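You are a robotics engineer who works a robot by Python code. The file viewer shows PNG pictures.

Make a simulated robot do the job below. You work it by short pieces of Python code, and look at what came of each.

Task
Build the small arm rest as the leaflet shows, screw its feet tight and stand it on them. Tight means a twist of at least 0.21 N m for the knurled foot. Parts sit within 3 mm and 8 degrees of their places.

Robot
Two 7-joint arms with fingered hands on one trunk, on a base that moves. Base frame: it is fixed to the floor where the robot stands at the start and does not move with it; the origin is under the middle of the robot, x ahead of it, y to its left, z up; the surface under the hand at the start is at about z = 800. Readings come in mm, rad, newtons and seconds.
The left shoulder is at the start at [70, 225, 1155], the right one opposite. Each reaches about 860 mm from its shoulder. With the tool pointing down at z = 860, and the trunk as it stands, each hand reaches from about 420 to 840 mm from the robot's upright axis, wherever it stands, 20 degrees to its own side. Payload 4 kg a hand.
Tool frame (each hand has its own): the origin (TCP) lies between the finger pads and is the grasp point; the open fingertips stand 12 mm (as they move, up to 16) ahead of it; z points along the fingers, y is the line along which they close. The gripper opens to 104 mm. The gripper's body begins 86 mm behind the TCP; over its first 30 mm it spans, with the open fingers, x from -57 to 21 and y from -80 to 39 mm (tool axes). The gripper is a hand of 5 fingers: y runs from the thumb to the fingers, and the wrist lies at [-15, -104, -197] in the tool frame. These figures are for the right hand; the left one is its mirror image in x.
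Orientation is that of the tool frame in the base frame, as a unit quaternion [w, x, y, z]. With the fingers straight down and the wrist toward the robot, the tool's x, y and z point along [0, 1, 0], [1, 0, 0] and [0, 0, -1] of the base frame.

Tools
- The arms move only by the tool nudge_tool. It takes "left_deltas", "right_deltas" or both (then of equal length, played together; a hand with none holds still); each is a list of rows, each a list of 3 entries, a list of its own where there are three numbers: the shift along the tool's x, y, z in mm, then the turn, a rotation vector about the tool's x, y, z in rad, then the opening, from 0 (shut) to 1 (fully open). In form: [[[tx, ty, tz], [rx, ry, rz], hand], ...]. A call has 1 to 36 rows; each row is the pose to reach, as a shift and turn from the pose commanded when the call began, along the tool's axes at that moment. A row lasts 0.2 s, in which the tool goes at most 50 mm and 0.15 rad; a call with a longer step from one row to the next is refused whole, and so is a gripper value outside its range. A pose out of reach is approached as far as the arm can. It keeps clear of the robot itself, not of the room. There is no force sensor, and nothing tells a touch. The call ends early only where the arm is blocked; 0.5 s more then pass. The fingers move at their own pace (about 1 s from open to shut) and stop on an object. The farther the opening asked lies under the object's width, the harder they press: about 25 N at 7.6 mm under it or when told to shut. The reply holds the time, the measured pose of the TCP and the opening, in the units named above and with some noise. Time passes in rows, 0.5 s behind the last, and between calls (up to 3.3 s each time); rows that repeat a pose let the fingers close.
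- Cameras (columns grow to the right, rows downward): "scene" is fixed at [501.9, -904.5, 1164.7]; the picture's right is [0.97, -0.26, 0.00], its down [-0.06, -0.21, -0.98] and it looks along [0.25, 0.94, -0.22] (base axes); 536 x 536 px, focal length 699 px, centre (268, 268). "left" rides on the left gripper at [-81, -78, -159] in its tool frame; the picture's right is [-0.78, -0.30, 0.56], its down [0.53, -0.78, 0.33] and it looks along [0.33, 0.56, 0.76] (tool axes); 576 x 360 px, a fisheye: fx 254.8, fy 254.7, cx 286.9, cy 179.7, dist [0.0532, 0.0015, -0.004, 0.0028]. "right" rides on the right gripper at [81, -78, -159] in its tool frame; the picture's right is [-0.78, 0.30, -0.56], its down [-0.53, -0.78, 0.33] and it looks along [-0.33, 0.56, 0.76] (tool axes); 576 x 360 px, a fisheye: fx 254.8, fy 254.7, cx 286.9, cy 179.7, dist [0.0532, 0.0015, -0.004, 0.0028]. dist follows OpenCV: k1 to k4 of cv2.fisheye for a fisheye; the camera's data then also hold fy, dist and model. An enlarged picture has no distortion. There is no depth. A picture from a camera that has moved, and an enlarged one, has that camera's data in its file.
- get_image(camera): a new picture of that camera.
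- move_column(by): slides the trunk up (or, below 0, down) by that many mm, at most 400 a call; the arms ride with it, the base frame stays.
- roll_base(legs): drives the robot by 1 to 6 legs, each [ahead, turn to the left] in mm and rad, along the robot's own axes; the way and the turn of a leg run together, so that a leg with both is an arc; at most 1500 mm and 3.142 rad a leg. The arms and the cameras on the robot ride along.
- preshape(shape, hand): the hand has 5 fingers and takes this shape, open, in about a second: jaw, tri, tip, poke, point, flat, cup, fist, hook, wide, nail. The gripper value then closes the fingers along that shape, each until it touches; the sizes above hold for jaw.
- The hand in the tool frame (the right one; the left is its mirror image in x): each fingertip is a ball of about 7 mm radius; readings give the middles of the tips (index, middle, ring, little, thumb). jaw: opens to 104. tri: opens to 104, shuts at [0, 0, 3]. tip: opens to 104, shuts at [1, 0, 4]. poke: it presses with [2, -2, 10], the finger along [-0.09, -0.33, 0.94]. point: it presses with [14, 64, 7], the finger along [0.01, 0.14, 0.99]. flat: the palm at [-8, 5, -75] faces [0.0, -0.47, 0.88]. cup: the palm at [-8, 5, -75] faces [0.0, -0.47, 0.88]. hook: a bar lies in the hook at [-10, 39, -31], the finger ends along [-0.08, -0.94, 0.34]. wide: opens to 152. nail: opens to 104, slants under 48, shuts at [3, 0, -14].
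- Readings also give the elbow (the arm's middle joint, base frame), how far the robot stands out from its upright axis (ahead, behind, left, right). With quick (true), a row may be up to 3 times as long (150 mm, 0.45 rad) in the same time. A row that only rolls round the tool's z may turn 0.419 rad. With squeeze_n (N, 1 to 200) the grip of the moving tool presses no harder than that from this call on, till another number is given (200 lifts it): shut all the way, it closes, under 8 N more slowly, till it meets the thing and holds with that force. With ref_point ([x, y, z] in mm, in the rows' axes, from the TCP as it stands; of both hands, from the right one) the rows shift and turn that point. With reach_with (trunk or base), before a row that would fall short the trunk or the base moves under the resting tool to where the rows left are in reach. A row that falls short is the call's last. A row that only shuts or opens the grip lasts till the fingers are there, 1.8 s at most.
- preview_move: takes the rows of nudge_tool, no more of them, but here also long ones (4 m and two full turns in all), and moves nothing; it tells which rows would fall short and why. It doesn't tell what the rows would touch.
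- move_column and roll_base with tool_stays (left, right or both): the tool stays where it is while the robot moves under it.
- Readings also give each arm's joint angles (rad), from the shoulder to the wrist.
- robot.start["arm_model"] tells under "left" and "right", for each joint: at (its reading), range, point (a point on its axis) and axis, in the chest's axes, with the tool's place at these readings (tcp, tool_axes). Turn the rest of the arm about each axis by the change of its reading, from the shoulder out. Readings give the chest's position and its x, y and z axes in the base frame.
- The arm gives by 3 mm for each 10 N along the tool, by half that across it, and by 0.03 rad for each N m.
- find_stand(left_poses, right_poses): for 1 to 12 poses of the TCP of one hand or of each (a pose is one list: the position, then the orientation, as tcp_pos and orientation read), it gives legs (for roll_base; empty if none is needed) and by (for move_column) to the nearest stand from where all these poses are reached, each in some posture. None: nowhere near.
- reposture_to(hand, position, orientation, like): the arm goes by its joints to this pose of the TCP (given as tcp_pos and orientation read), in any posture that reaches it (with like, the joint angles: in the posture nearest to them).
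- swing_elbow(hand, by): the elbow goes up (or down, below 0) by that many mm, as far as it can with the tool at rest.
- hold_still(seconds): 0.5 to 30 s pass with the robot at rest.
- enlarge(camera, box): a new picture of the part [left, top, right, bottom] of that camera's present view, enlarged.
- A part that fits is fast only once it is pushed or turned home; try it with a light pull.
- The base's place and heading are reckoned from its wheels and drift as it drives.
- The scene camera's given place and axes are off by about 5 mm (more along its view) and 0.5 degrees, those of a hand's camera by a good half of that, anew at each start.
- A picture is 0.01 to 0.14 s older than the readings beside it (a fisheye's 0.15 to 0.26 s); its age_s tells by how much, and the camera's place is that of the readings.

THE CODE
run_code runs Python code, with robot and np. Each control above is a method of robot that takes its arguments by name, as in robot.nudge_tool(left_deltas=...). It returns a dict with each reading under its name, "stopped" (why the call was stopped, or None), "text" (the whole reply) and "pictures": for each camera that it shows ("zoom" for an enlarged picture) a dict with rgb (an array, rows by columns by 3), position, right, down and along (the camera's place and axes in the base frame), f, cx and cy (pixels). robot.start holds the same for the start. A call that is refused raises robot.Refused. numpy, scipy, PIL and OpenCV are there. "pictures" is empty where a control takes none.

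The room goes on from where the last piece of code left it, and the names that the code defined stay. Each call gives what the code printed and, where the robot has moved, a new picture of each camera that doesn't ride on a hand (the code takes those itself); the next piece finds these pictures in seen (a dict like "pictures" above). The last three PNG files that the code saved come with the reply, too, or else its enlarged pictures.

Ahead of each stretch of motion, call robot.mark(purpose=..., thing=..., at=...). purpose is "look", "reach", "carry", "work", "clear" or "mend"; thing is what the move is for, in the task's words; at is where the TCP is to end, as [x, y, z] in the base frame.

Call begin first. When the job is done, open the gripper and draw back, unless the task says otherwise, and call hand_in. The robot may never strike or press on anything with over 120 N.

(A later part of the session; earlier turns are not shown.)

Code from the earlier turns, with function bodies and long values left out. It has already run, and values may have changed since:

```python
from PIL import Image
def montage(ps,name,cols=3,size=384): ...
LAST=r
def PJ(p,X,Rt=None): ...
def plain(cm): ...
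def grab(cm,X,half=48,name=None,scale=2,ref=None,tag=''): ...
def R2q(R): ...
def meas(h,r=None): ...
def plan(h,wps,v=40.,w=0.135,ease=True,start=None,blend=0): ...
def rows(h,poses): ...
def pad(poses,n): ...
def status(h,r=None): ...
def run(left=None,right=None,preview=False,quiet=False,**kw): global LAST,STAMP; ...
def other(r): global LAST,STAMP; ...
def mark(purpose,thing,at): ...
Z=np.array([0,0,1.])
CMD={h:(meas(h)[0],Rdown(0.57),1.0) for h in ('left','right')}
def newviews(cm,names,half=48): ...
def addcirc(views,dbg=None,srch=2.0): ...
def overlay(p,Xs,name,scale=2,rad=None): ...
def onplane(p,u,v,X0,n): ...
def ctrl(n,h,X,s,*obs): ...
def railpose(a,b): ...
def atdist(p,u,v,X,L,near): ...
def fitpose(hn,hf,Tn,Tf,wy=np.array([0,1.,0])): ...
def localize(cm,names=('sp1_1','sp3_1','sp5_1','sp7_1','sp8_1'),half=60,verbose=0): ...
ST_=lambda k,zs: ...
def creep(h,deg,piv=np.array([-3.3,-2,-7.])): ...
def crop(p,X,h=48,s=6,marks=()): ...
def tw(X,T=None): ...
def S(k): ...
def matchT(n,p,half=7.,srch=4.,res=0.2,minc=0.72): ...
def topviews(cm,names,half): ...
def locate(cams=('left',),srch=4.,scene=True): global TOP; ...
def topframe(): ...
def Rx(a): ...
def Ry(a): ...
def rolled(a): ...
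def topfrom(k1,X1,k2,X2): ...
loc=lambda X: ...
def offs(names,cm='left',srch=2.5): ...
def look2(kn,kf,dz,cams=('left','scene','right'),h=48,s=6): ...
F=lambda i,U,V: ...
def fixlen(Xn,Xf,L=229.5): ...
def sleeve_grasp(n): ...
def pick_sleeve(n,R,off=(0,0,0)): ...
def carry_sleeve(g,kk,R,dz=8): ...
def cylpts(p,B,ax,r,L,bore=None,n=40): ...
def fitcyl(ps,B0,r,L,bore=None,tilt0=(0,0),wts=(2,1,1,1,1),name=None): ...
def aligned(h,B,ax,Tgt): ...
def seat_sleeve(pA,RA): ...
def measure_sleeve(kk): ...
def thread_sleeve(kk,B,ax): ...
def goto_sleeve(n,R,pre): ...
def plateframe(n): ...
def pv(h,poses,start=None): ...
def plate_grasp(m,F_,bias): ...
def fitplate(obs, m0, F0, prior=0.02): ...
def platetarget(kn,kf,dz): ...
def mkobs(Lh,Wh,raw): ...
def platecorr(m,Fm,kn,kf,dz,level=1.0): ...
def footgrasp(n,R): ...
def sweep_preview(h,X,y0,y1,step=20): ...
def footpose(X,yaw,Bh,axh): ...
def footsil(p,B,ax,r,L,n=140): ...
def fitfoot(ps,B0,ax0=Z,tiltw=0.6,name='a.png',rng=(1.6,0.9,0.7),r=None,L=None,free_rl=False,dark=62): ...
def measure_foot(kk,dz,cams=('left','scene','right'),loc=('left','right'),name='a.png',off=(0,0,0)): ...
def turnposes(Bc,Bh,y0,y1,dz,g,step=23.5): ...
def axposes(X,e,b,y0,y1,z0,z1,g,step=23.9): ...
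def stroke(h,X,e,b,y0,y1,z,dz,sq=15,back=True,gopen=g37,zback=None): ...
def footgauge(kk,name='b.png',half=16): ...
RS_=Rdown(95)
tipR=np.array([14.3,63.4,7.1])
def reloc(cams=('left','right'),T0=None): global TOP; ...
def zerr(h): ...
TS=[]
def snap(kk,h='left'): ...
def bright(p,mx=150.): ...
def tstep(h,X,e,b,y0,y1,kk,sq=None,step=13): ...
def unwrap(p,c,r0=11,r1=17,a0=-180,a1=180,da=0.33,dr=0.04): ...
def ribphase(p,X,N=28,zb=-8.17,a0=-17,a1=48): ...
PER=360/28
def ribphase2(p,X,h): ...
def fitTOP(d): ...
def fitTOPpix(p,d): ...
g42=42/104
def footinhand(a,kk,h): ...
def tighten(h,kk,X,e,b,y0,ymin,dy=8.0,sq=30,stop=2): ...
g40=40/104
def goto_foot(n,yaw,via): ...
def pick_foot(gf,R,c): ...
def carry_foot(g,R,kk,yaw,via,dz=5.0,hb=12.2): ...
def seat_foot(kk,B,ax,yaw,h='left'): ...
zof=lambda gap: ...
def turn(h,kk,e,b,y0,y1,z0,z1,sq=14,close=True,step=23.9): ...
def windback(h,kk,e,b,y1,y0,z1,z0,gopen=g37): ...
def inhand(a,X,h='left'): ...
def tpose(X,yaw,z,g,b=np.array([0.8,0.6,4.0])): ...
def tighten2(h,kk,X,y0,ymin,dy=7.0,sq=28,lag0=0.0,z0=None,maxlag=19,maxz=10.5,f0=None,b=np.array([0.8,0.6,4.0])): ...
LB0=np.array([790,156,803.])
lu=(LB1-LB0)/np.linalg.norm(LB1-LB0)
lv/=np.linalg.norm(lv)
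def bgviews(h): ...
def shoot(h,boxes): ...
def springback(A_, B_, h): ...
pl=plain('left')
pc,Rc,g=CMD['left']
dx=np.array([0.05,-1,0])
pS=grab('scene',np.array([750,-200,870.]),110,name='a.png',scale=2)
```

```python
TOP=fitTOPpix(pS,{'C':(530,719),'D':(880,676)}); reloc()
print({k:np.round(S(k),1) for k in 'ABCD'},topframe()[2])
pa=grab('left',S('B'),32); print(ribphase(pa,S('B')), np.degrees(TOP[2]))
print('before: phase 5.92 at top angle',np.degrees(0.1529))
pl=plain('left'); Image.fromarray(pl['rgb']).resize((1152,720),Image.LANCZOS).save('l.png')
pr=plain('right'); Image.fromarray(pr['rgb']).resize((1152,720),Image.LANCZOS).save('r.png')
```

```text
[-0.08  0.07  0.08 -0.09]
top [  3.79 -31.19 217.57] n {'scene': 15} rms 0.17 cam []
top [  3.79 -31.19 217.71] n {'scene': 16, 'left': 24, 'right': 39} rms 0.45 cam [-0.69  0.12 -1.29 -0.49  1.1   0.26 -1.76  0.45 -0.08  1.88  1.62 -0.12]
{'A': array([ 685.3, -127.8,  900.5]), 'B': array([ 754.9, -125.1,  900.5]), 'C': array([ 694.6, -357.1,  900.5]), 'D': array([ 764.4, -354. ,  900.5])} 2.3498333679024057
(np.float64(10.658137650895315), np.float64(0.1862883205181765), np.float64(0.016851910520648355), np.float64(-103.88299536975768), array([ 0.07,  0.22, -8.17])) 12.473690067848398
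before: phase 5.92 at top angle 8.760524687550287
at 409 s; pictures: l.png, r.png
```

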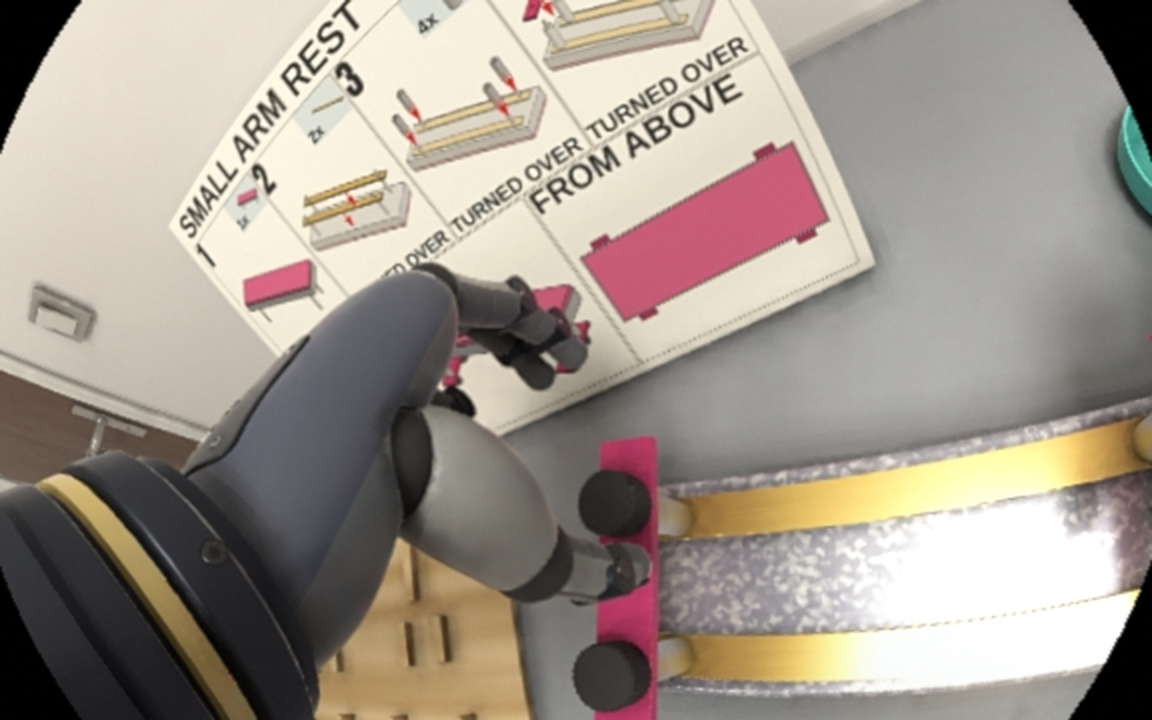

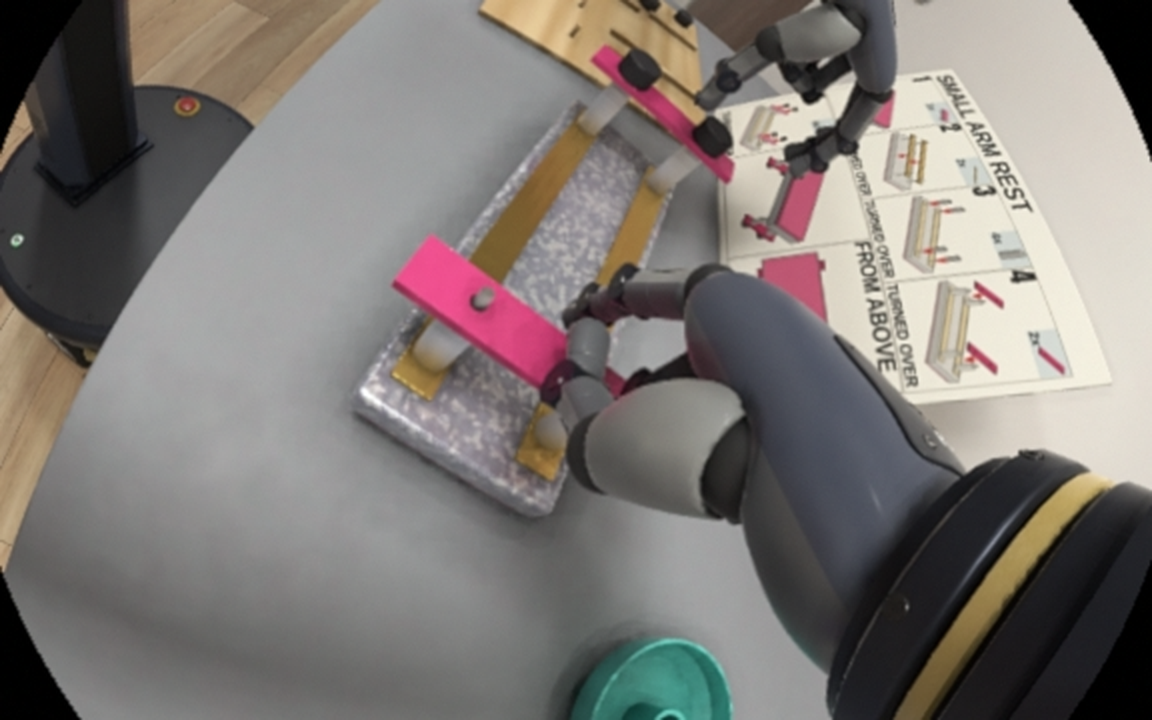

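```python
mCD=(S('C')+S('D'))/2
pS_=np.array([mCD[0],mCD[1],892.3])-RS_@tipR+np.array([0.5,-0.8,0])
pr_,Rr_,gr_=CMD['right']
mark('mend','arm rest (steady it)',pS_-Z*7)
Rp=[(pr_+np.array([0,1,9.]),RS_,1.0),(pr_+np.array([0,-2,17.]),RS_,1.0),(pS_+np.array([0,10,8.]),RS_,1.0),(pS_+Z*6,RS_,1.0),(pS_+Z*1,RS_,1.0),(pS_-Z*4,RS_,1.0),(pS_-Z*8,RS_,1.0),(pS_-Z*8,RS_,1.0)]
run(right=Rp)
other(robot.preshape(shape='tip',hand='left'))
CMD['left']=(CMD['left'][0],CMD['left'][1],1.0)
print(LAST['left_fingertips'],LAST['left_grip_width'],LAST['right_fingertips'][0])
reloc()
pl=plain('left'); Image.fromarray(pl['rgb']).resize((1152,720),Image.LANCZOS).save('l.png')
```

```text
right tcp [ 749.9 -418.3  895.5] err [ 0.12 -0.02  4.1 ] rot err mrad [11.9   2.52 -3.23] grip 0.1 elbow [464.3, -547.7, 1085.4] chest z 1234.6 t 411.5
[[-1.0, 59.0, 1.2], [9.5, -3.0, -42.6], [25.2, -6.9, -55.8], [36.3, -8.3, -62.4], [0.1, -58.9, 2.0]] 99.4 [14.1, 63.7, -0.4]
top [  3.78 -31.2  217.65] n {'scene': 15} rms 0.15 cam []
top [  3.8  -31.17 217.75] n {'scene': 16, 'left': 25, 'right': 45} rms 0.43 cam [-1.44 -0.28 -0.5  -0.98  1.67  0.22 -1.59 -0.32 -0.39 -0.52  1.62  0.53]
at 412 s; pictures: scene, l.png
```

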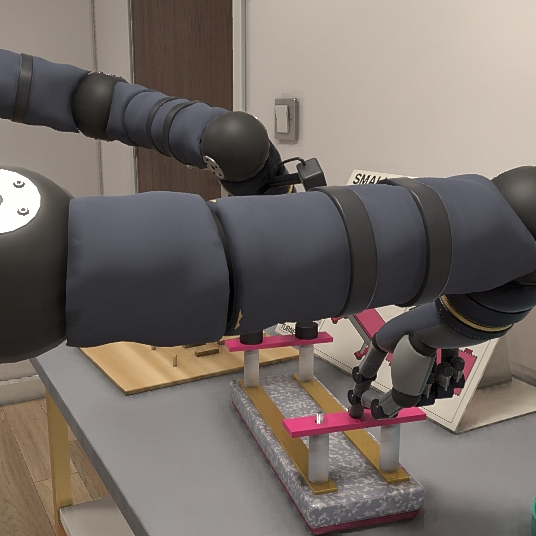

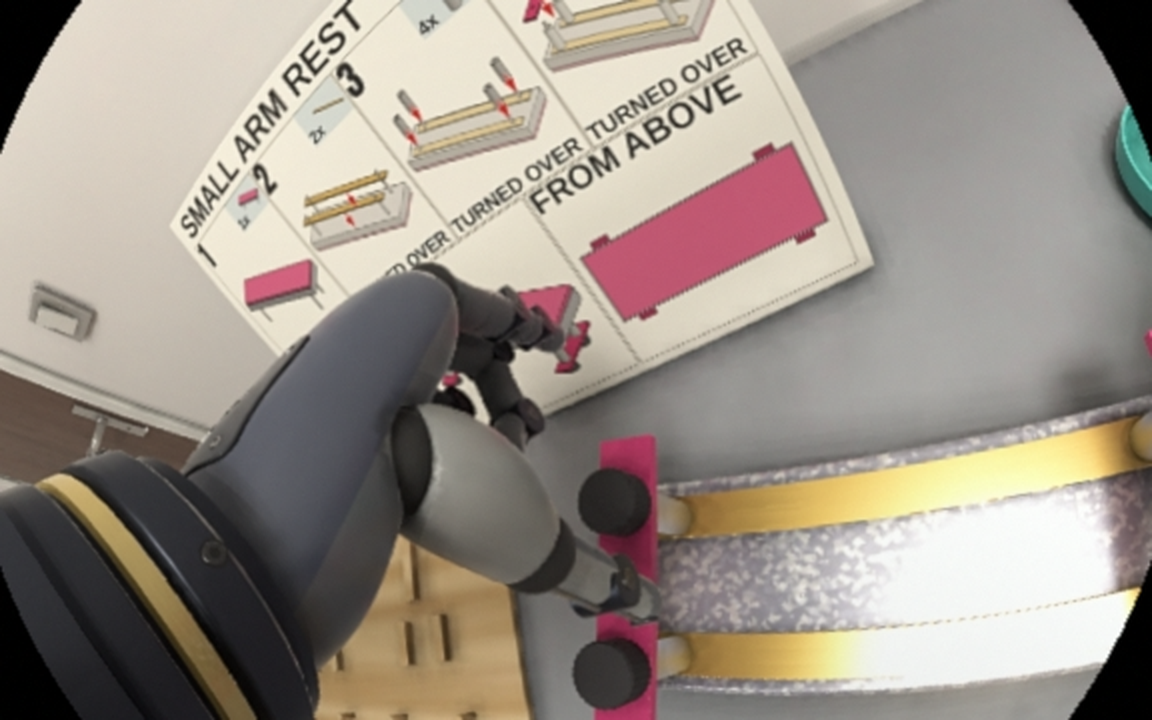

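```python
bT=np.array([-0.3,0.3,4.0])
XB=S('B')-np.array([-1.2,-0.3,0])
TILT=-1.5
pg=tpose(XB,28,903.6,g40,bT)
mark('reach','knurled foot',pg[0])
P_=[(CMD['left'][0]+(pg[0]+Z*24-CMD['left'][0])*t,pg[1],g_) for t,g_ in ((0.4,0.8),(0.8,0.6),(1.0,44/104))]+[(pg[0]+Z*z_,pg[1],g42) for z_ in (16,9,3,0,0,0)]
run(left=P_,squeeze_n=14)
a,b=snap('B'); ph,am,rs,f=footinhand(a,'B','left'); print(ph,am,f,LAST['left_fingertips'])
tp,tR=meas('left')[:2]
pL=grab('left',S('B'),45); overlay(pL,[tp+tR@np.array(LAST['left_fingertips'][i]) for i in (0,4)]+[S('B')],'b.png',2)
pS=grab('scene',S('B'),30); overlay(pS,[tp+tR@np.array(LAST['left_fingertips'][i]) for i in (0,4)]+[S('B')],'a.png',2)
```

```text
left tcp [ 755.2 -124.5  905.3] err [-0.46  0.15  1.7 ] rot err mrad [-2.32  0.82 -2.87] grip 40.9 elbow [531.8, 120.9, 1148.8] chest z 1234.6 t 414.5
10.57950016309329 0.19524329295120219 [-1.04 -1.16 10.52] [[-0.2, 27.7, 3.5], [9.3, -3.1, -47.1], [24.9, -7.4, -55.2], [36.3, -8.3, -62.4], [0.2, -29.0, 4.0]]
at 415 s; pictures: scene, b.png, a.png
```

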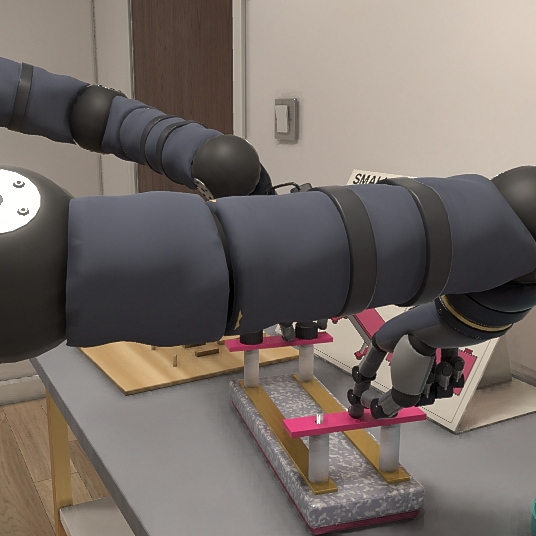

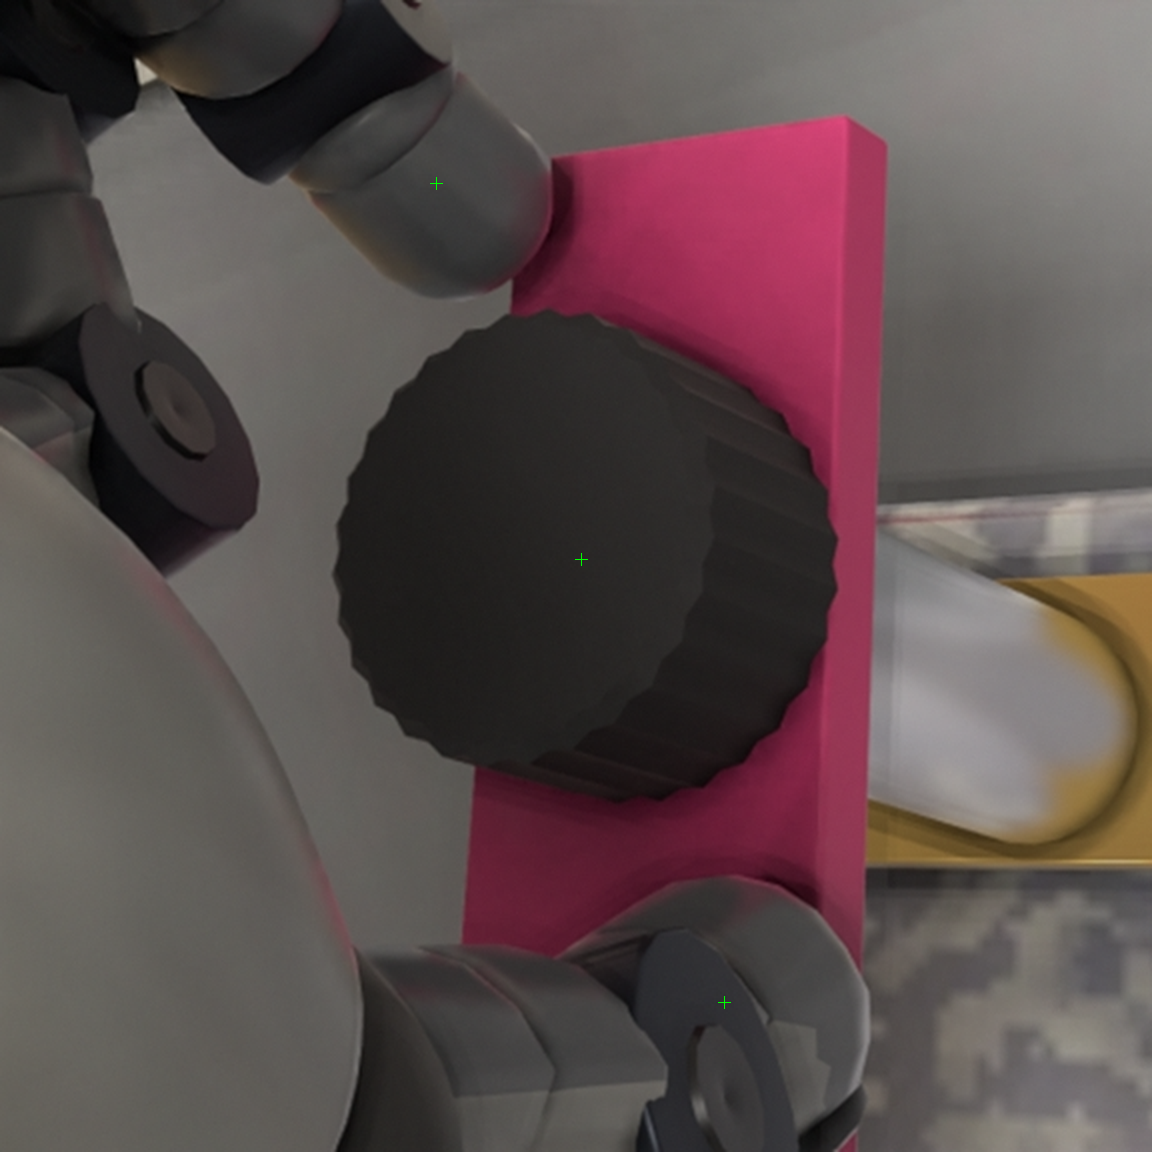

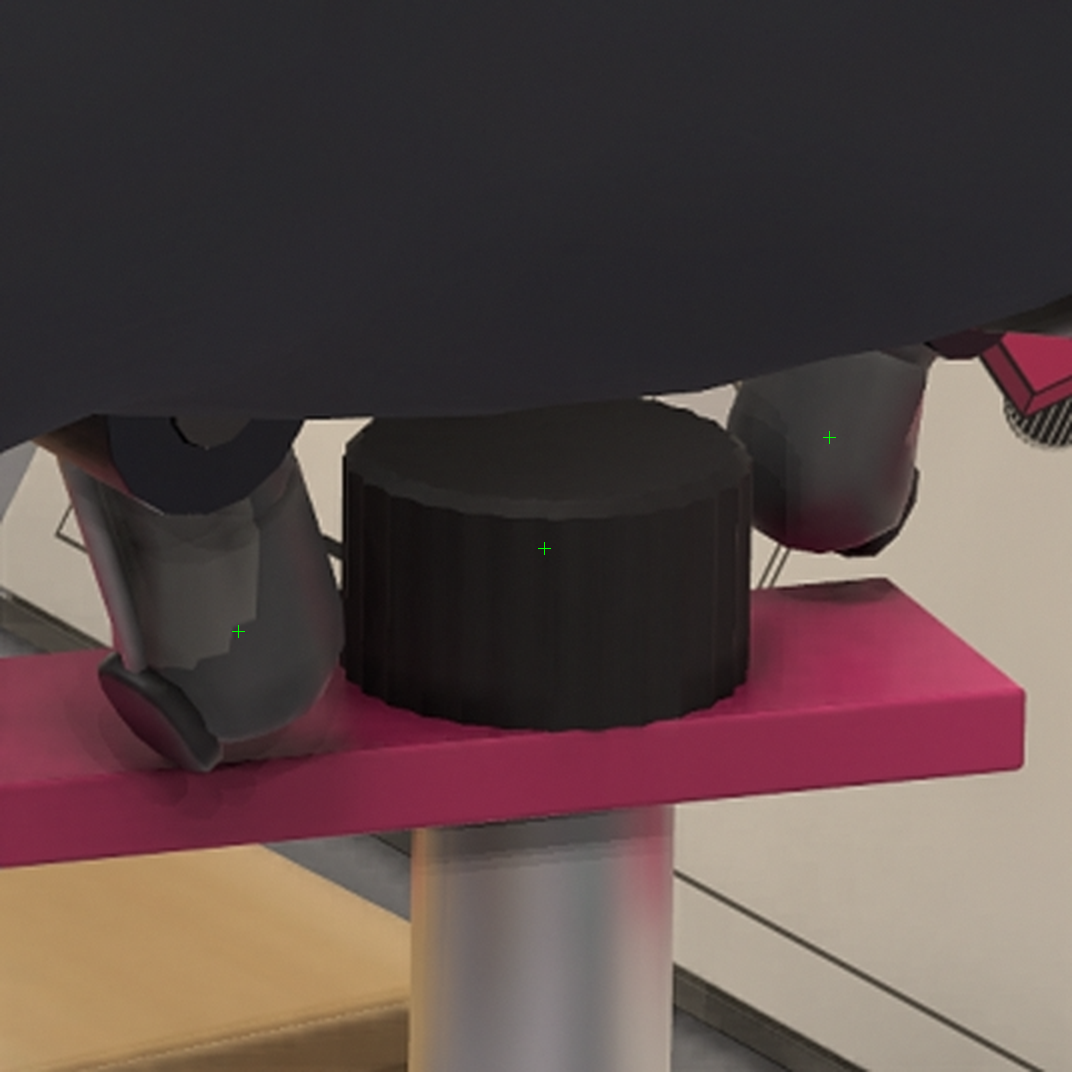

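```python
pc,Rc,g=CMD['left']
mark('work','knurled foot',pc)
gT=20/104
run(left=[(pc,Rc,gT)]*3,squeeze_n=28)
a,b=snap('B'); print(footinhand(a,'B','left'),LAST['left_fingertips'])
montage([bright(x) for t in TS[-2:] for x in t],'a.png',2,576)
```

```text
left tcp [ 755.5 -123.4  903. ] err [-0.16  1.25 -0.6 ] rot err mrad [ 0.04 -2.96 -0.12] grip 22.0 elbow [533.9, 118.5, 1145.7] chest z 1234.6 t 416.4
(np.float64(10.437466341200327), np.float64(0.19436059650511323), np.float64(0.01689106204002286), array([-1.8 , -1.87,  9.98])) [[-0.8, 15.9, 2.3], [8.6, -2.8, -57.6], [25.3, -5.8, -64.2], [35.8, -6.8, -69.9], [-0.7, -15.9, 1.6]]
at 416 s; pictures: scene, a.png
```

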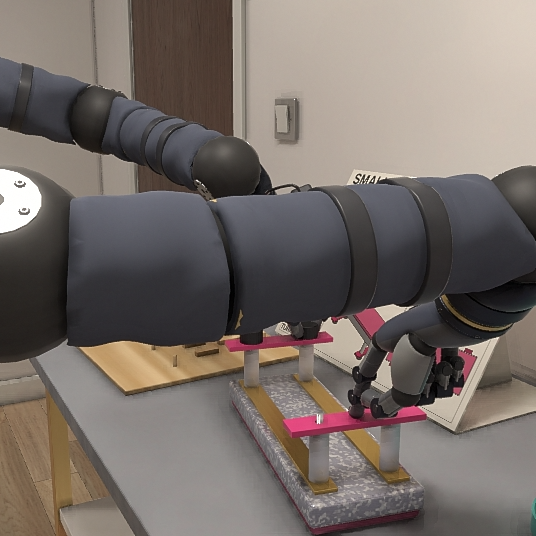

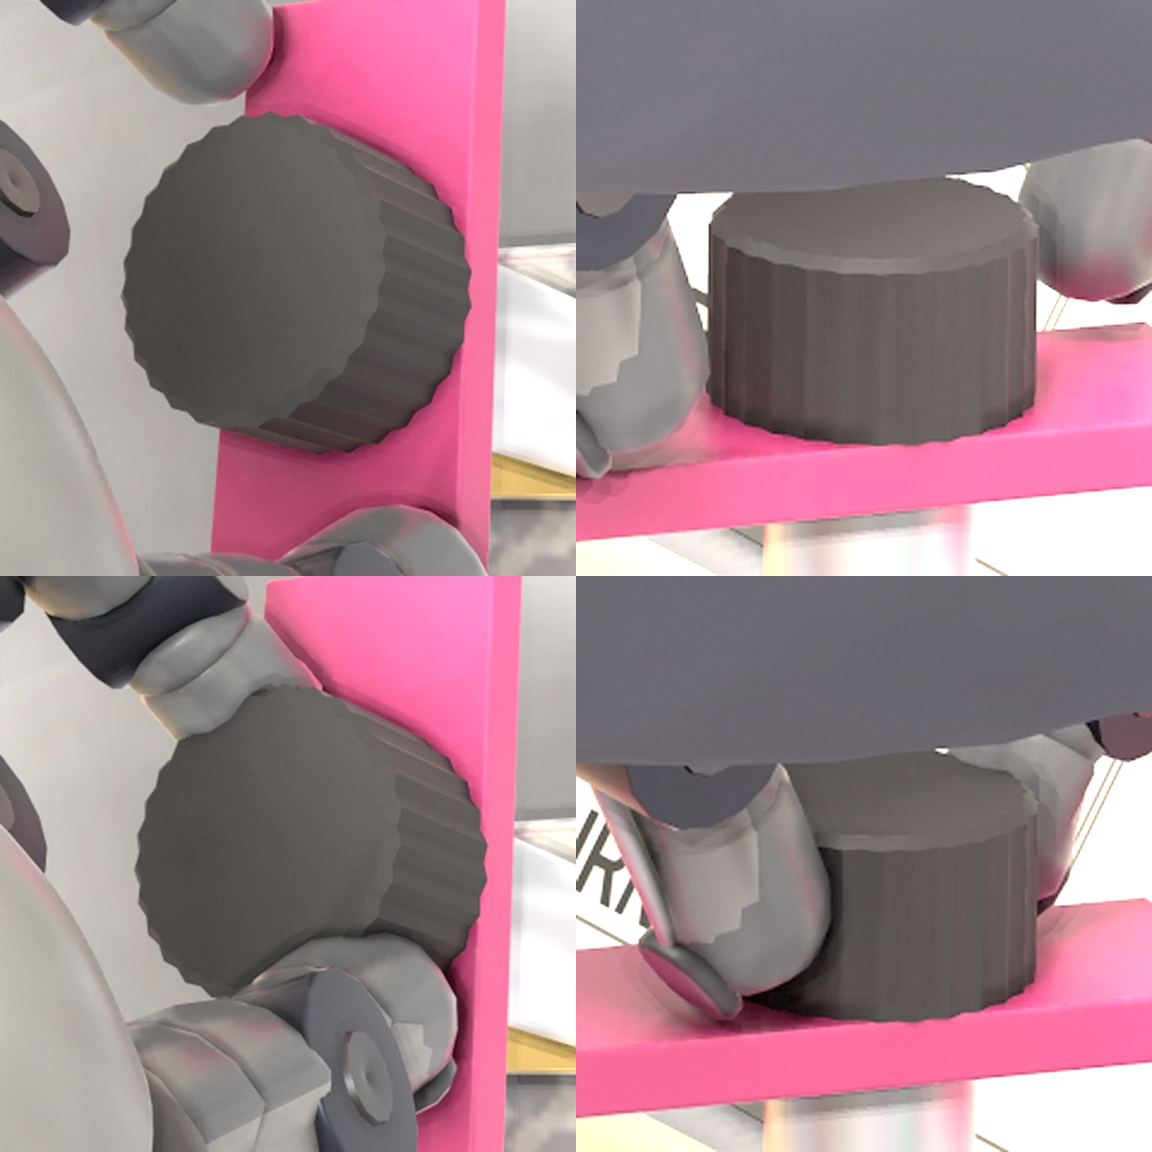

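```python
def tighten3(h,kk,X,y0,ymin,g,dy=6.0,sq=28,lag0=0.0,z0=None,maxlag=26,maxz=13,f0=None,b=bT):
    a=grab(h,S(kk),32); ph0,am,rs,f=footinhand(a,kk,h); y=y0; lag=lag0
    f0=f if f0 is None else f0; z0=zerr(h) if z0 is None else z0
    print('start zerr %.1f'%zerr(h),np.round(f,1),[LAST[h+'_fingertips'][i] for i in (0,4)])
    why='range'
    while y-dy>=ymin-0.01:
        y-=dy; P_=[tpose(X,y,CMD[h][0][2],g,b)]
        run(**{h:P_*3},quiet=True,squeeze_n=sq)
        a,b_=snap(kk,h); ph,am,rs,f=footinhand(a,kk,h)
        turned=((ph0-ph)+3.4)%PER-3.4; ph0=ph; ft=LAST[h+'_fingertips']; lag+=dy-turned
        print('yaw %.0f turned %.1f lag %.1f dz %.1f amp %.2f'%(y,turned,lag,zerr(h)-z0,am),'foot',np.round(f-f0,1),[ft[i] for i in (0,4)],LAST[h+'_grip_width'],np.round(meas(h)[0]-CMD[h][0],1))
        if am<0.14 or rs>0.1 or np.abs(f-f0)[:2].max()>3 or min(ft[i][2] for i in (0,4))<-0.8: why='creep'; break
        if lag>=maxlag or (zerr(h)-z0>=maxz and lag>=12): why='tight'; break
    print(why); return dict(y0=y,lag0=lag,z0=z0,f0=f0)
st=tighten3('left','B',XB,28,-14,gT,z0=0.5)
locate(())
montage([bright(x) for t in TS[-2:] for x in t],'a.png',2,576)
```

```text
start zerr -0.1 [-1.8 -1.9 10. ] [[-0.8, 15.9, 2.3], [-0.7, -15.9, 1.6]]
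yaw 22 turned -0.1 lag 6.1 dz -0.2 amp 0.19 foot [-0.8 -0.  -1.2] [[-1.0, 16.8, 3.6], [-1.6, -16.1, 2.8]] 24.0 [-0.7  1.1  1.1]
yaw 16 turned 0.4 lag 11.6 dz 4.1 amp 0.19 foot [-0.6  0.9  0.1] [[-0.5, 17.5, 2.8], [-1.6, -16.1, 2.8]] 23.2 [-0.4  0.8  1.3]
yaw 10 turned 0.3 lag 17.3 dz 6.3 amp 0.19 foot [-1.1  0.4 -0.1] [[-0.3, 17.0, 3.9], [-2.4, -15.4, 2.4]] 23.1 [-0.7  1.3  1.4]
yaw 4 turned 0.2 lag 23.1 dz 11.8 amp 0.19 foot [-1.9  1.8  0.1] [[-0.2, 18.9, 4.0], [-2.4, -15.4, 2.4]] 23.1 [-0.6  1.6  1.8]
yaw -2 turned -0.0 lag 29.1 dz 6.2 amp 0.19 foot [-3.9  1.6 -0.4] [[-0.2, 18.9, 4.0], [-1.9, -16.4, 2.2]] 23.2 [1.1 2.9 0.3]
creep
top [  4.7  -33.6  207.42] n {'scene': 17} rms 0.23 cam []
at 421 s; pictures: scene, a.png
```

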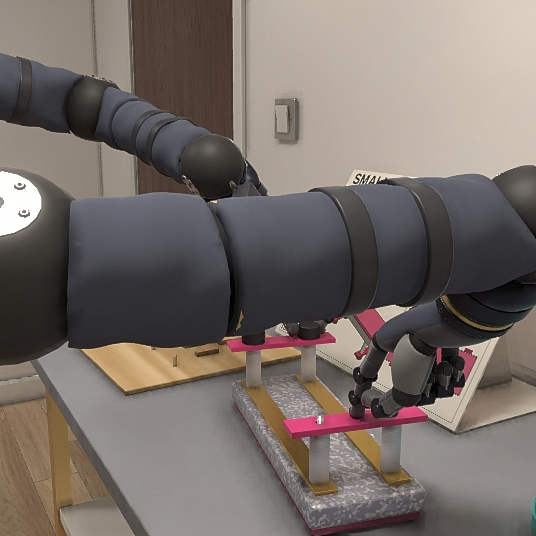

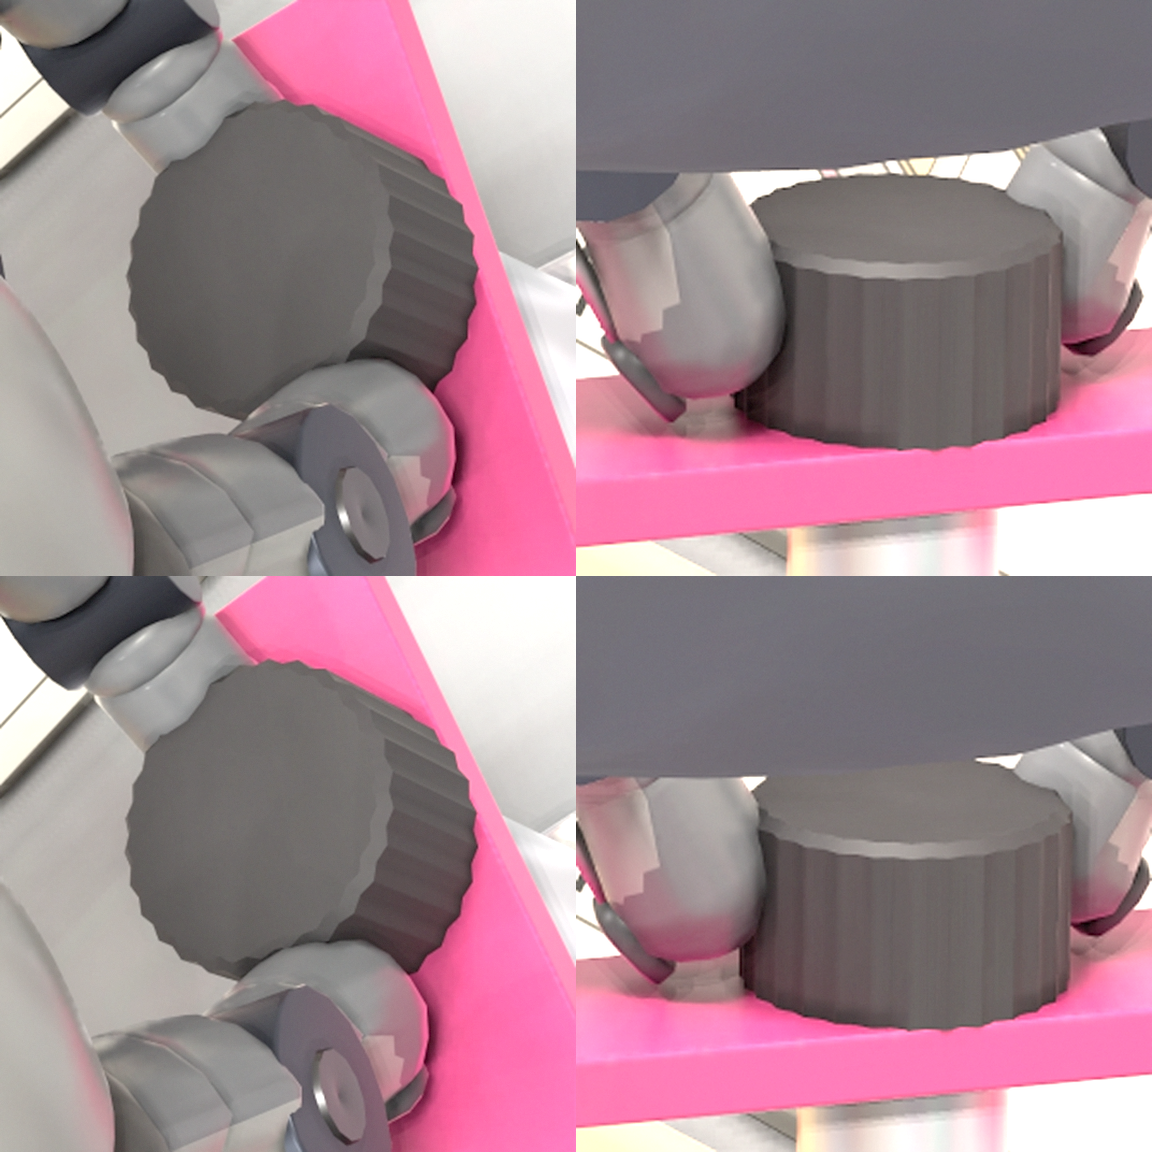

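```python
def bgviews(h):
    ref=plain(h); out=[]
    for s_,t_ in [(40,130),(110,150),(200,150),(290,150),(370,150),(60,230),(160,240),(260,240),(360,240),(380,30),(260,30),(150,290)]:
        X=LB0+lu*s_+lv*t_; u,v=PJ(ref,X)
        if 30<u<546 and 25<v<335:
            w=ref['rgb'][int(v)-20:int(v)+20,int(u)-20:int(u)+20]
            if np.median(w.mean(2))>130: out.append([int(u)-24,int(v)-24,int(u)+24,int(v)+24])
    return out
def release_measure(h,gopen=g42):
    bx_=bgviews(h); A_=shoot(h,bx_); zA=zerr(h); pc,Rc,g=CMD[h]
    run(**{h:[(pc,Rc,gopen)]*3},quiet=True)
    B_=shoot(h,bx_); print(len(bx_),'reading before/after %.1f %.1f'%(zA,zerr(h)))
    x=springback(A_,B_,h); off=np.array(A_[0]['position'])-meas(h)[0]
    print('tcp shift',np.round(x[:3]-np.cross(x[3:]*1e-3,off),2),'torque %.2f'%(-x[5]*1e-3/0.03)); return x
mark('clear','knurled foot',CMD['left'][0])
x=release_measure('left')
reloc(); a,b=snap('B'); ph,am,rs,f=footinhand(a,'B','left'); print('rel phase',ph-np.degrees(TOP[2]),f)
```

```text
9 reading before/after 6.7 2.4
n 256 cam shift [-1.12 -1.2   1.19] rot mrad [-1.6  5.1 -6. ] sd [0.01 0.04 0.02] res 0.018
tcp shift [-1.46 -1.95  0.64] torque 0.20
top [  4.75 -33.53 207.44] n {'scene': 16} rms 0.21 cam []
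top [  4.75 -33.55 207.54] n {'scene': 17, 'left': 20, 'right': 18} rms 0.63 cam [ 0.2   1.1   0.79  0.1  -0.59  1.76 -2.36  0.33  0.81  3.64  1.3   0.19]
rel phase -2.043855346919928 [-3.65  0.94 10.44]
at 423 s; pictures: scene, 1850_zoom.png, 1852_zoom.png, 1854_zoom.png
```

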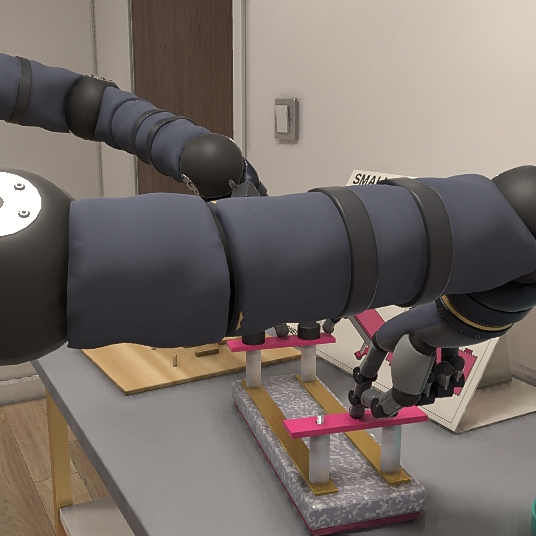

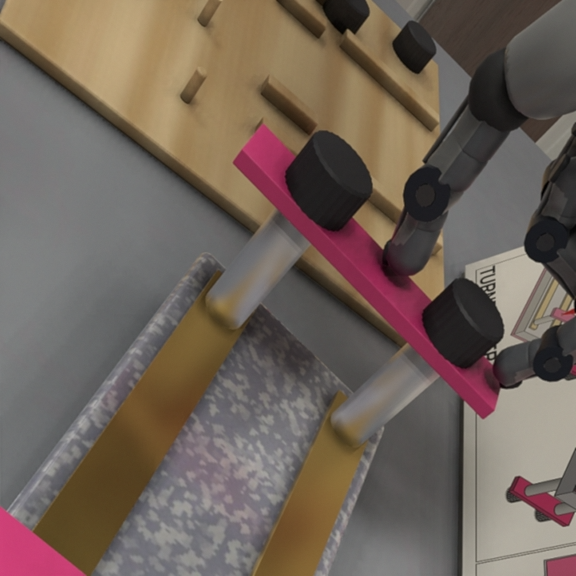

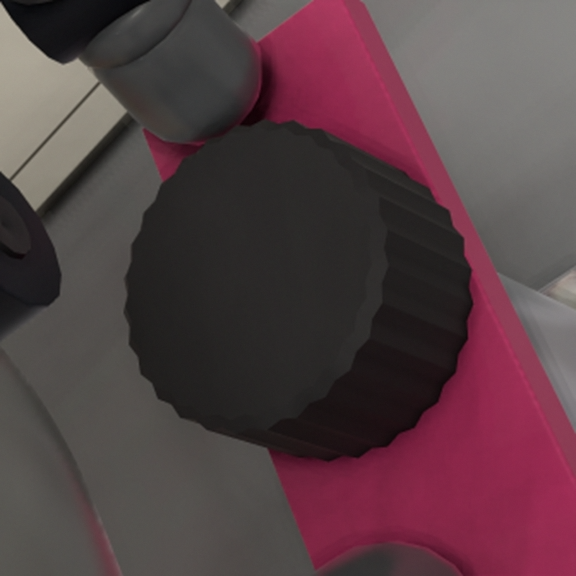

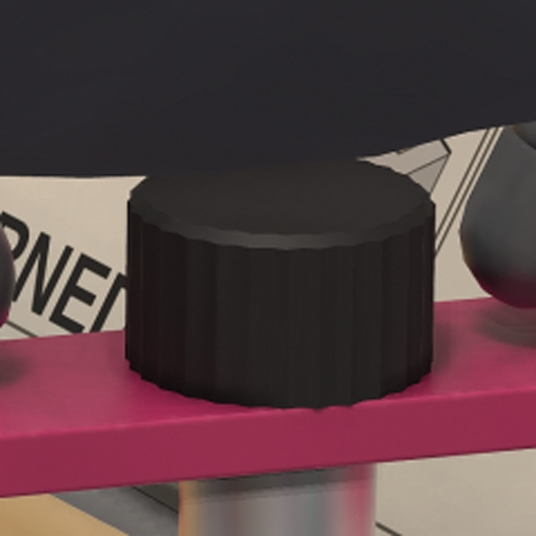

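```python
def centre(h,kk,X,yaw,z,tgt,b=bT,gopen=g42,pre=None):
    pg=tpose(X,yaw,z,gopen,b)
    run(**{h:(pre or [])+[pg,pg,pg]},quiet=True)
    a,b_=snap(kk,h); ph,am,rs,f=footinhand(a,kk,h)
    d=pg[1][:,:2]@(f[:2]-np.array(tgt)); d[2]=0; print('open: foot in hand',np.round(f,1),'phase %.1f'%ph)
    return X+np.clip(d,-2.5,2.5)*0.8,ph
def wring(h,kk,X,y0,z,g,sq,ph0,steps=(14,10,8,8,8),b=bT,lim=3.0):
    pg=tpose(X,y0,z,g42,b)
    run(**{h:[pg,(pg[0],pg[1],g)]},squeeze_n=sq,quiet=True)
    a=grab(h,S(kk),32); ph,am,rs,f0=footinhand(a,kk,h); ft=LAST[h+'_fingertips']
    print('closed: zerr %.1f'%zerr(h),np.round(f0,1),ft[0],ft[4],LAST[h+'_grip_width']); y=y0; tot=0
    for dy in steps:
        n=int(np.ceil(dy/8.4)); P_=[tpose(X,y-dy*(i+1)/n,z,g,b) for i in range(n)]; y-=dy
        run(**{h:P_+[P_[-1]]},quiet=True)
        a,b_=snap(kk,h); ph,am,rs,f=footinhand(a,kk,h); ft=LAST[h+'_fingertips']
        t=((ph0-ph)+2.5)%PER-2.5; ph0=ph; tot+=t
        print('yaw %.0f turned %.1f (sum %.1f) zerr %.1f amp %.2f'%(y,t,tot,zerr(h),am),'foot',np.round(f-f0,1),ft[0],ft[4],LAST[h+'_grip_width'],np.round(meas(h)[0]-CMD[h][0],1))
        if am<0.14 or rs>0.1 or abs(f[0]-f0[0])>lim or min(ft[0][2],ft[4][2])<-1.5: print('creep'); break
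    x=release_measure(h,46/104)
    a,b_=snap(kk,h); ph,am,rs,f=footinhand(a,kk,h); tot+=((ph0-ph)+4)%PER-4
    print('foot turned in all %.1f'%tot); return y,ph
XB=S('B')-np.array([-1.2,-0.3,0])
mark('work','knurled foot',XB)
pre=[tpose(XB,y_,903.6,g42,bT) for y_ in (6,14,22)]
XB,ph=centre('left','B',XB,28,903.4,(-0.4,-0.8),pre=pre)
n0=len(TS)
y,ph=wring('left','B',XB,28,903.4,8/104,42,ph)
locate((),srch=7)
montage([bright(x) for t in TS[-3:] for x in t],'a.png',2,576)
```

```text
open: foot in hand [-0.6 -0.4  9.7] phase 10.1
closed: zerr -1.9 [ 0.7 -2.4 10. ] [0.2, 14.9, 3.8] [-0.1, -15.9, 1.3] 16.9
yaw 14 turned 0.8 (sum 0.8) zerr 3.9 amp 0.20 foot [-1.5  0.4  0.5] [0.2, 14.9, 3.8] [-4.2, -15.0, 2.5] 16.9 [0.  0.8 0.8]
yaw 4 turned 1.4 (sum 2.1) zerr 8.0 amp 0.19 foot [-2.9  0.4 -0.4] [0.2, 14.9, 3.8] [-6.6, -14.6, 1.1] 16.2 [1.2 0.9 1.2]
yaw -4 turned 6.3 (sum 8.4) zerr 10.4 amp 0.19 foot [-3.   0.3  0.4] [0.2, 14.9, 3.8] [-6.6, -14.6, 1.1] 16.2 [1.6 0.4 1.2]
creep
7 reading before/after 10.4 0.4
n 220 cam shift [-1.55  1.23  2.06] rot mrad [-9.2  2.1 -9. ] sd [0.02 0.07 0.04] res 0.025
tcp shift [-1.2  -0.99  1.18] torque 0.30
foot turned in all 8.1
top [  5.03 -33.9  204.25] n {'scene': 17} rms 0.21 cam []
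at 431 s; pictures: scene, a.png
```

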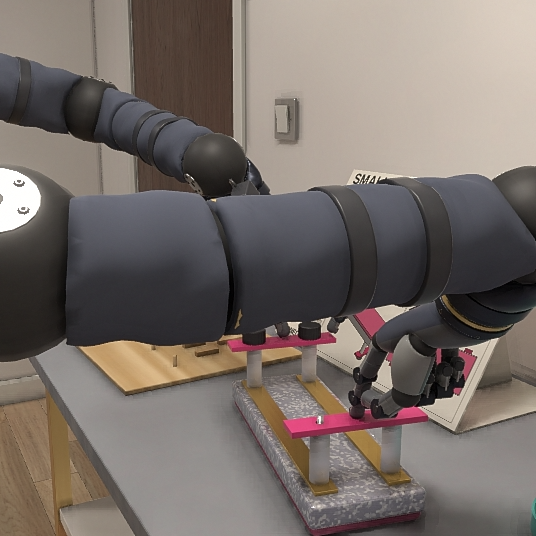

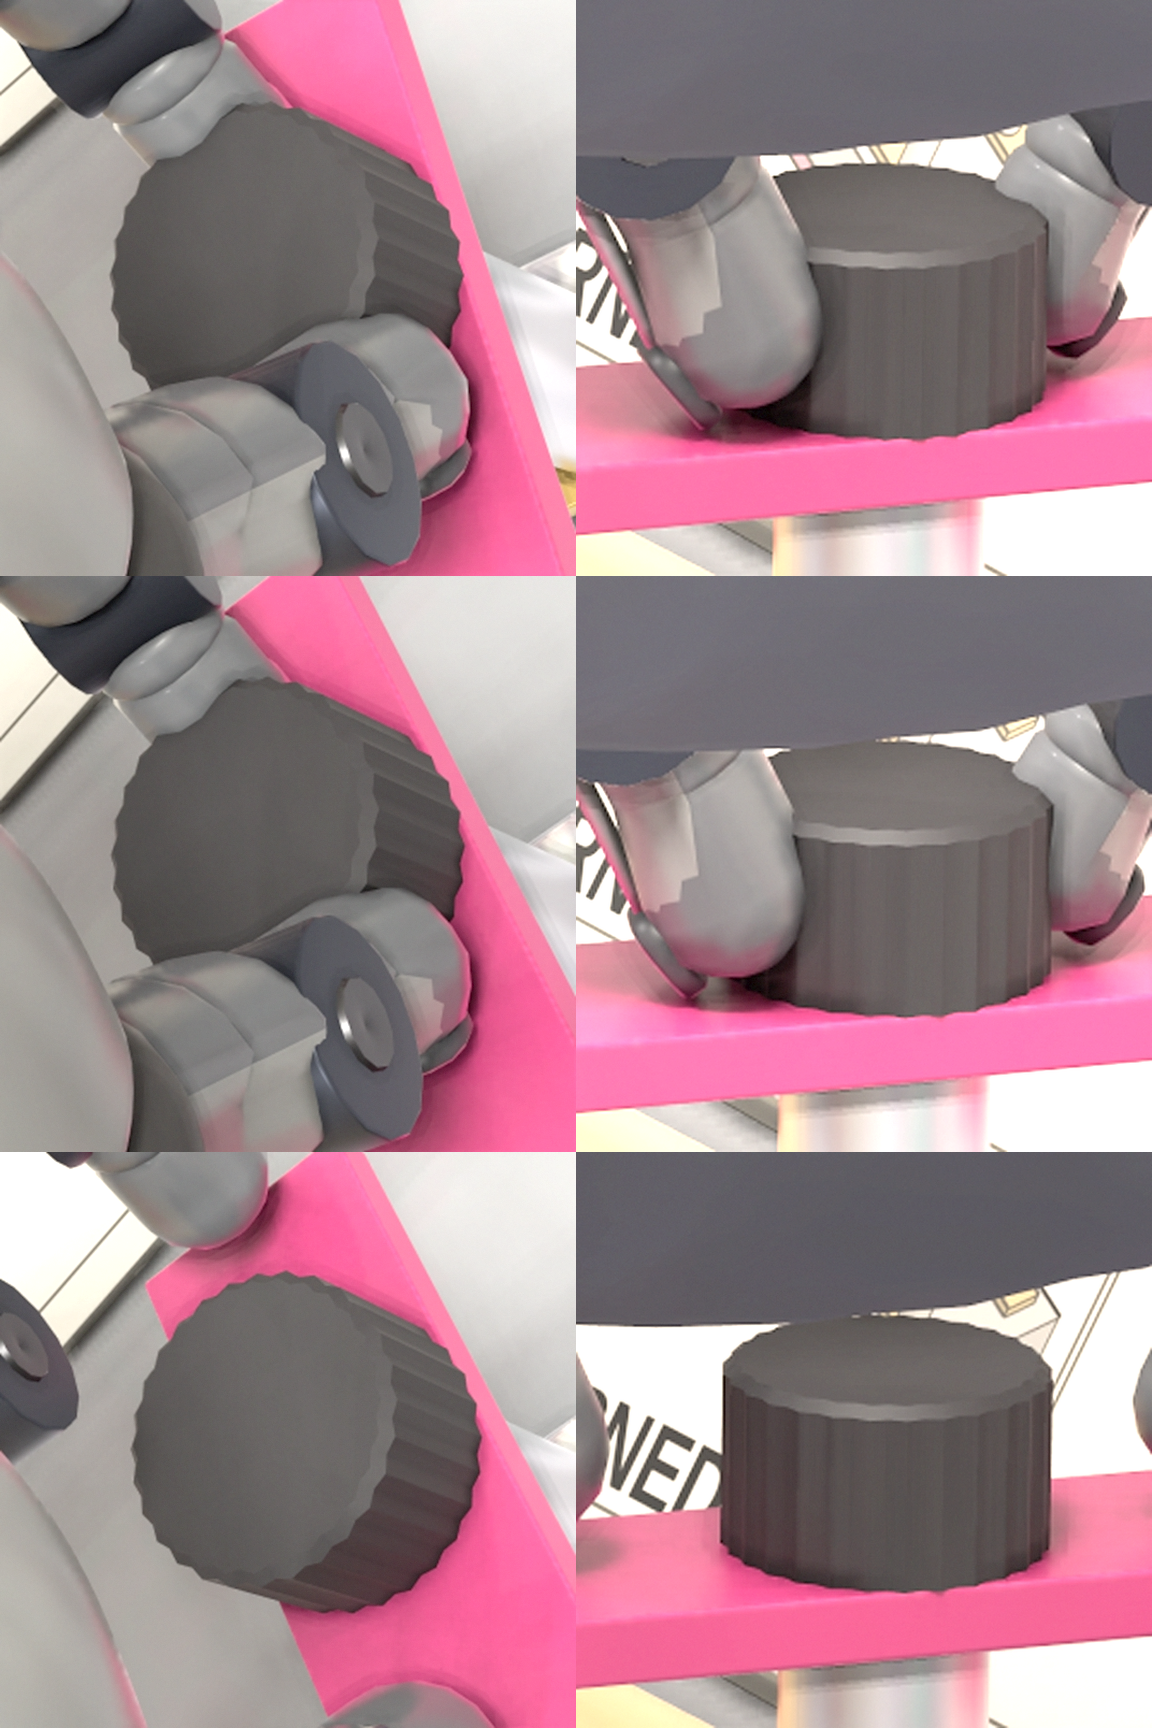

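```python
def wring(h,kk,X,y0,z,g,sq,ph0,steps=(16,8,8,8,8,8),b=bT,lim=5.0,follow=2.0,zstop=13.5,maxturn=24):
    pg=tpose(X,y0,z,g42,b)
    run(**{h:[pg,(pg[0],pg[1],g)]},squeeze_n=sq,quiet=True)
    a=grab(h,S(kk),32); ph,am,rs,f0=footinhand(a,kk,h); ft=LAST[h+'_fingertips']
    print('closed: zerr %.1f'%zerr(h),np.round(f0,1),ft[0],ft[4],LAST[h+'_grip_width']); y=y0; tot=0; t0=ft[4][0]; tmin=0
    for dy in steps:
        n=int(np.ceil(dy/8.4)); P_=[]
        for i in range(n):
            yy=y-dy*(i+1)/n; P_.append(tpose(X,yy,z,g,b-np.array([follow*min(1,(y0-yy)/24),0,0])))
        y-=dy
        run(**{h:P_+[P_[-1]]},quiet=True)
        a,b_=snap(kk,h); ph,am,rs,f=footinhand(a,kk,h); ft=LAST[h+'_fingertips']
        t=((ph0-ph)+2.5)%PER-2.5; ph0=ph; tot+=t; tmin=min(tmin,ft[4][0]-t0)
        print('yaw %.0f turned %.1f (sum %.1f) zerr %.1f amp %.2f'%(y,t,tot,zerr(h),am),'foot',np.round(f-f0,1),ft[0],ft[4],LAST[h+'_grip_width'],np.round(meas(h)[0]-CMD[h][0],1))
        if am<0.14 or rs>0.1 or abs(f[0]-f0[0])>lim or min(ft[0][2],ft[4][2])<-1.5 or (ft[4][0]-t0)>tmin+2.5: print('creep'); break
        if zerr(h)>=zstop or tot>=maxturn: print('enough'); break
    x=release_measure(h,46/104)
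    a,b_=snap(kk,h); ph,am,rs,f=footinhand(a,kk,h); tot+=((ph0-ph)+4)%PER-4
    print('foot turned in all %.1f'%tot); return y,ph
XB=S('B')-np.array([-1.2,-0.3,0])
pre=[tpose(XB,y_,903.6,g42,bT) for y_ in (4,12,20,28)]
XB,ph=centre('left','B',XB,34,903.4,(-0.6,-0.8),pre=pre)
y,ph=wring('left','B',XB,34,903.4,7/104,45,ph,steps=(16,8,8,8,8,8))
locate((),srch=7)
montage([bright(x) for t in TS[-2:] for x in t],'a.png',2,576)
```

```text
open: foot in hand [-0.6  0.4 12.2] phase 2.2
closed: zerr -3.6 [ 0.6 -2.7 10. ] [-1.8, 13.9, 3.5] [1.8, -15.8, 2.0] 16.4
yaw 18 turned -0.2 (sum -0.2) zerr 2.4 amp 0.19 foot [-2.5 -0.3  0.3] [-1.4, 13.4, 2.9] [-2.4, -16.4, 1.9] 17.0 [-1.7 -0.3  0.8]
yaw 10 turned 0.3 (sum 0.1) zerr 8.1 amp 0.19 foot [-3.  -0.1  0.6] [-1.6, 13.6, 3.5] [-3.8, -14.8, 1.4] 15.8 [-0.6  0.3  0.3]
yaw 2 turned 0.4 (sum 0.5) zerr 11.8 amp 0.19 foot [-4.5  0.1 -0.1] [0.4, 13.5, 3.0] [-5.5, -14.8, 3.3] 15.9 [-0.6  1.2  1.5]
yaw -6 turned 6.0 (sum 6.5) zerr 10.0 amp 0.19 foot [-3.9 -0.  -0.2] [-0.1, 14.5, 3.7] [-5.5, -14.8, 3.3] 16.1 [0.1 0.  0.8]
yaw -14 turned 5.7 (sum 12.2) zerr 13.4 amp 0.20 foot [-3.7  0.5  0.5] [-0.1, 14.5, 3.7] [-3.4, -14.8, 1.7] 16.3 [-0.1 -0.5  0.8]
yaw -22 turned 4.8 (sum 17.0) zerr 14.2 amp 0.19 foot [-4.1  0.2 -0.8] [0.3, 15.2, 4.1] [-4.8, -15.0, 1.6] 16.4 [-0.1  0.9  1.1]
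enough
7 reading before/after 14.2 -3.1
n 87 cam shift [-2.05  1.19  0.76] rot mrad [  2.5   0.4 -22.1] sd [0.03 0.11 0.09] res 0.03
tcp shift [-1.11 -0.8   0.83] torque 0.74
foot turned in all 16.0
top [  5.13 -33.58 202.23] n {'scene': 17} rms 0.19 cam []
at 442 s; pictures: scene, a.png
```

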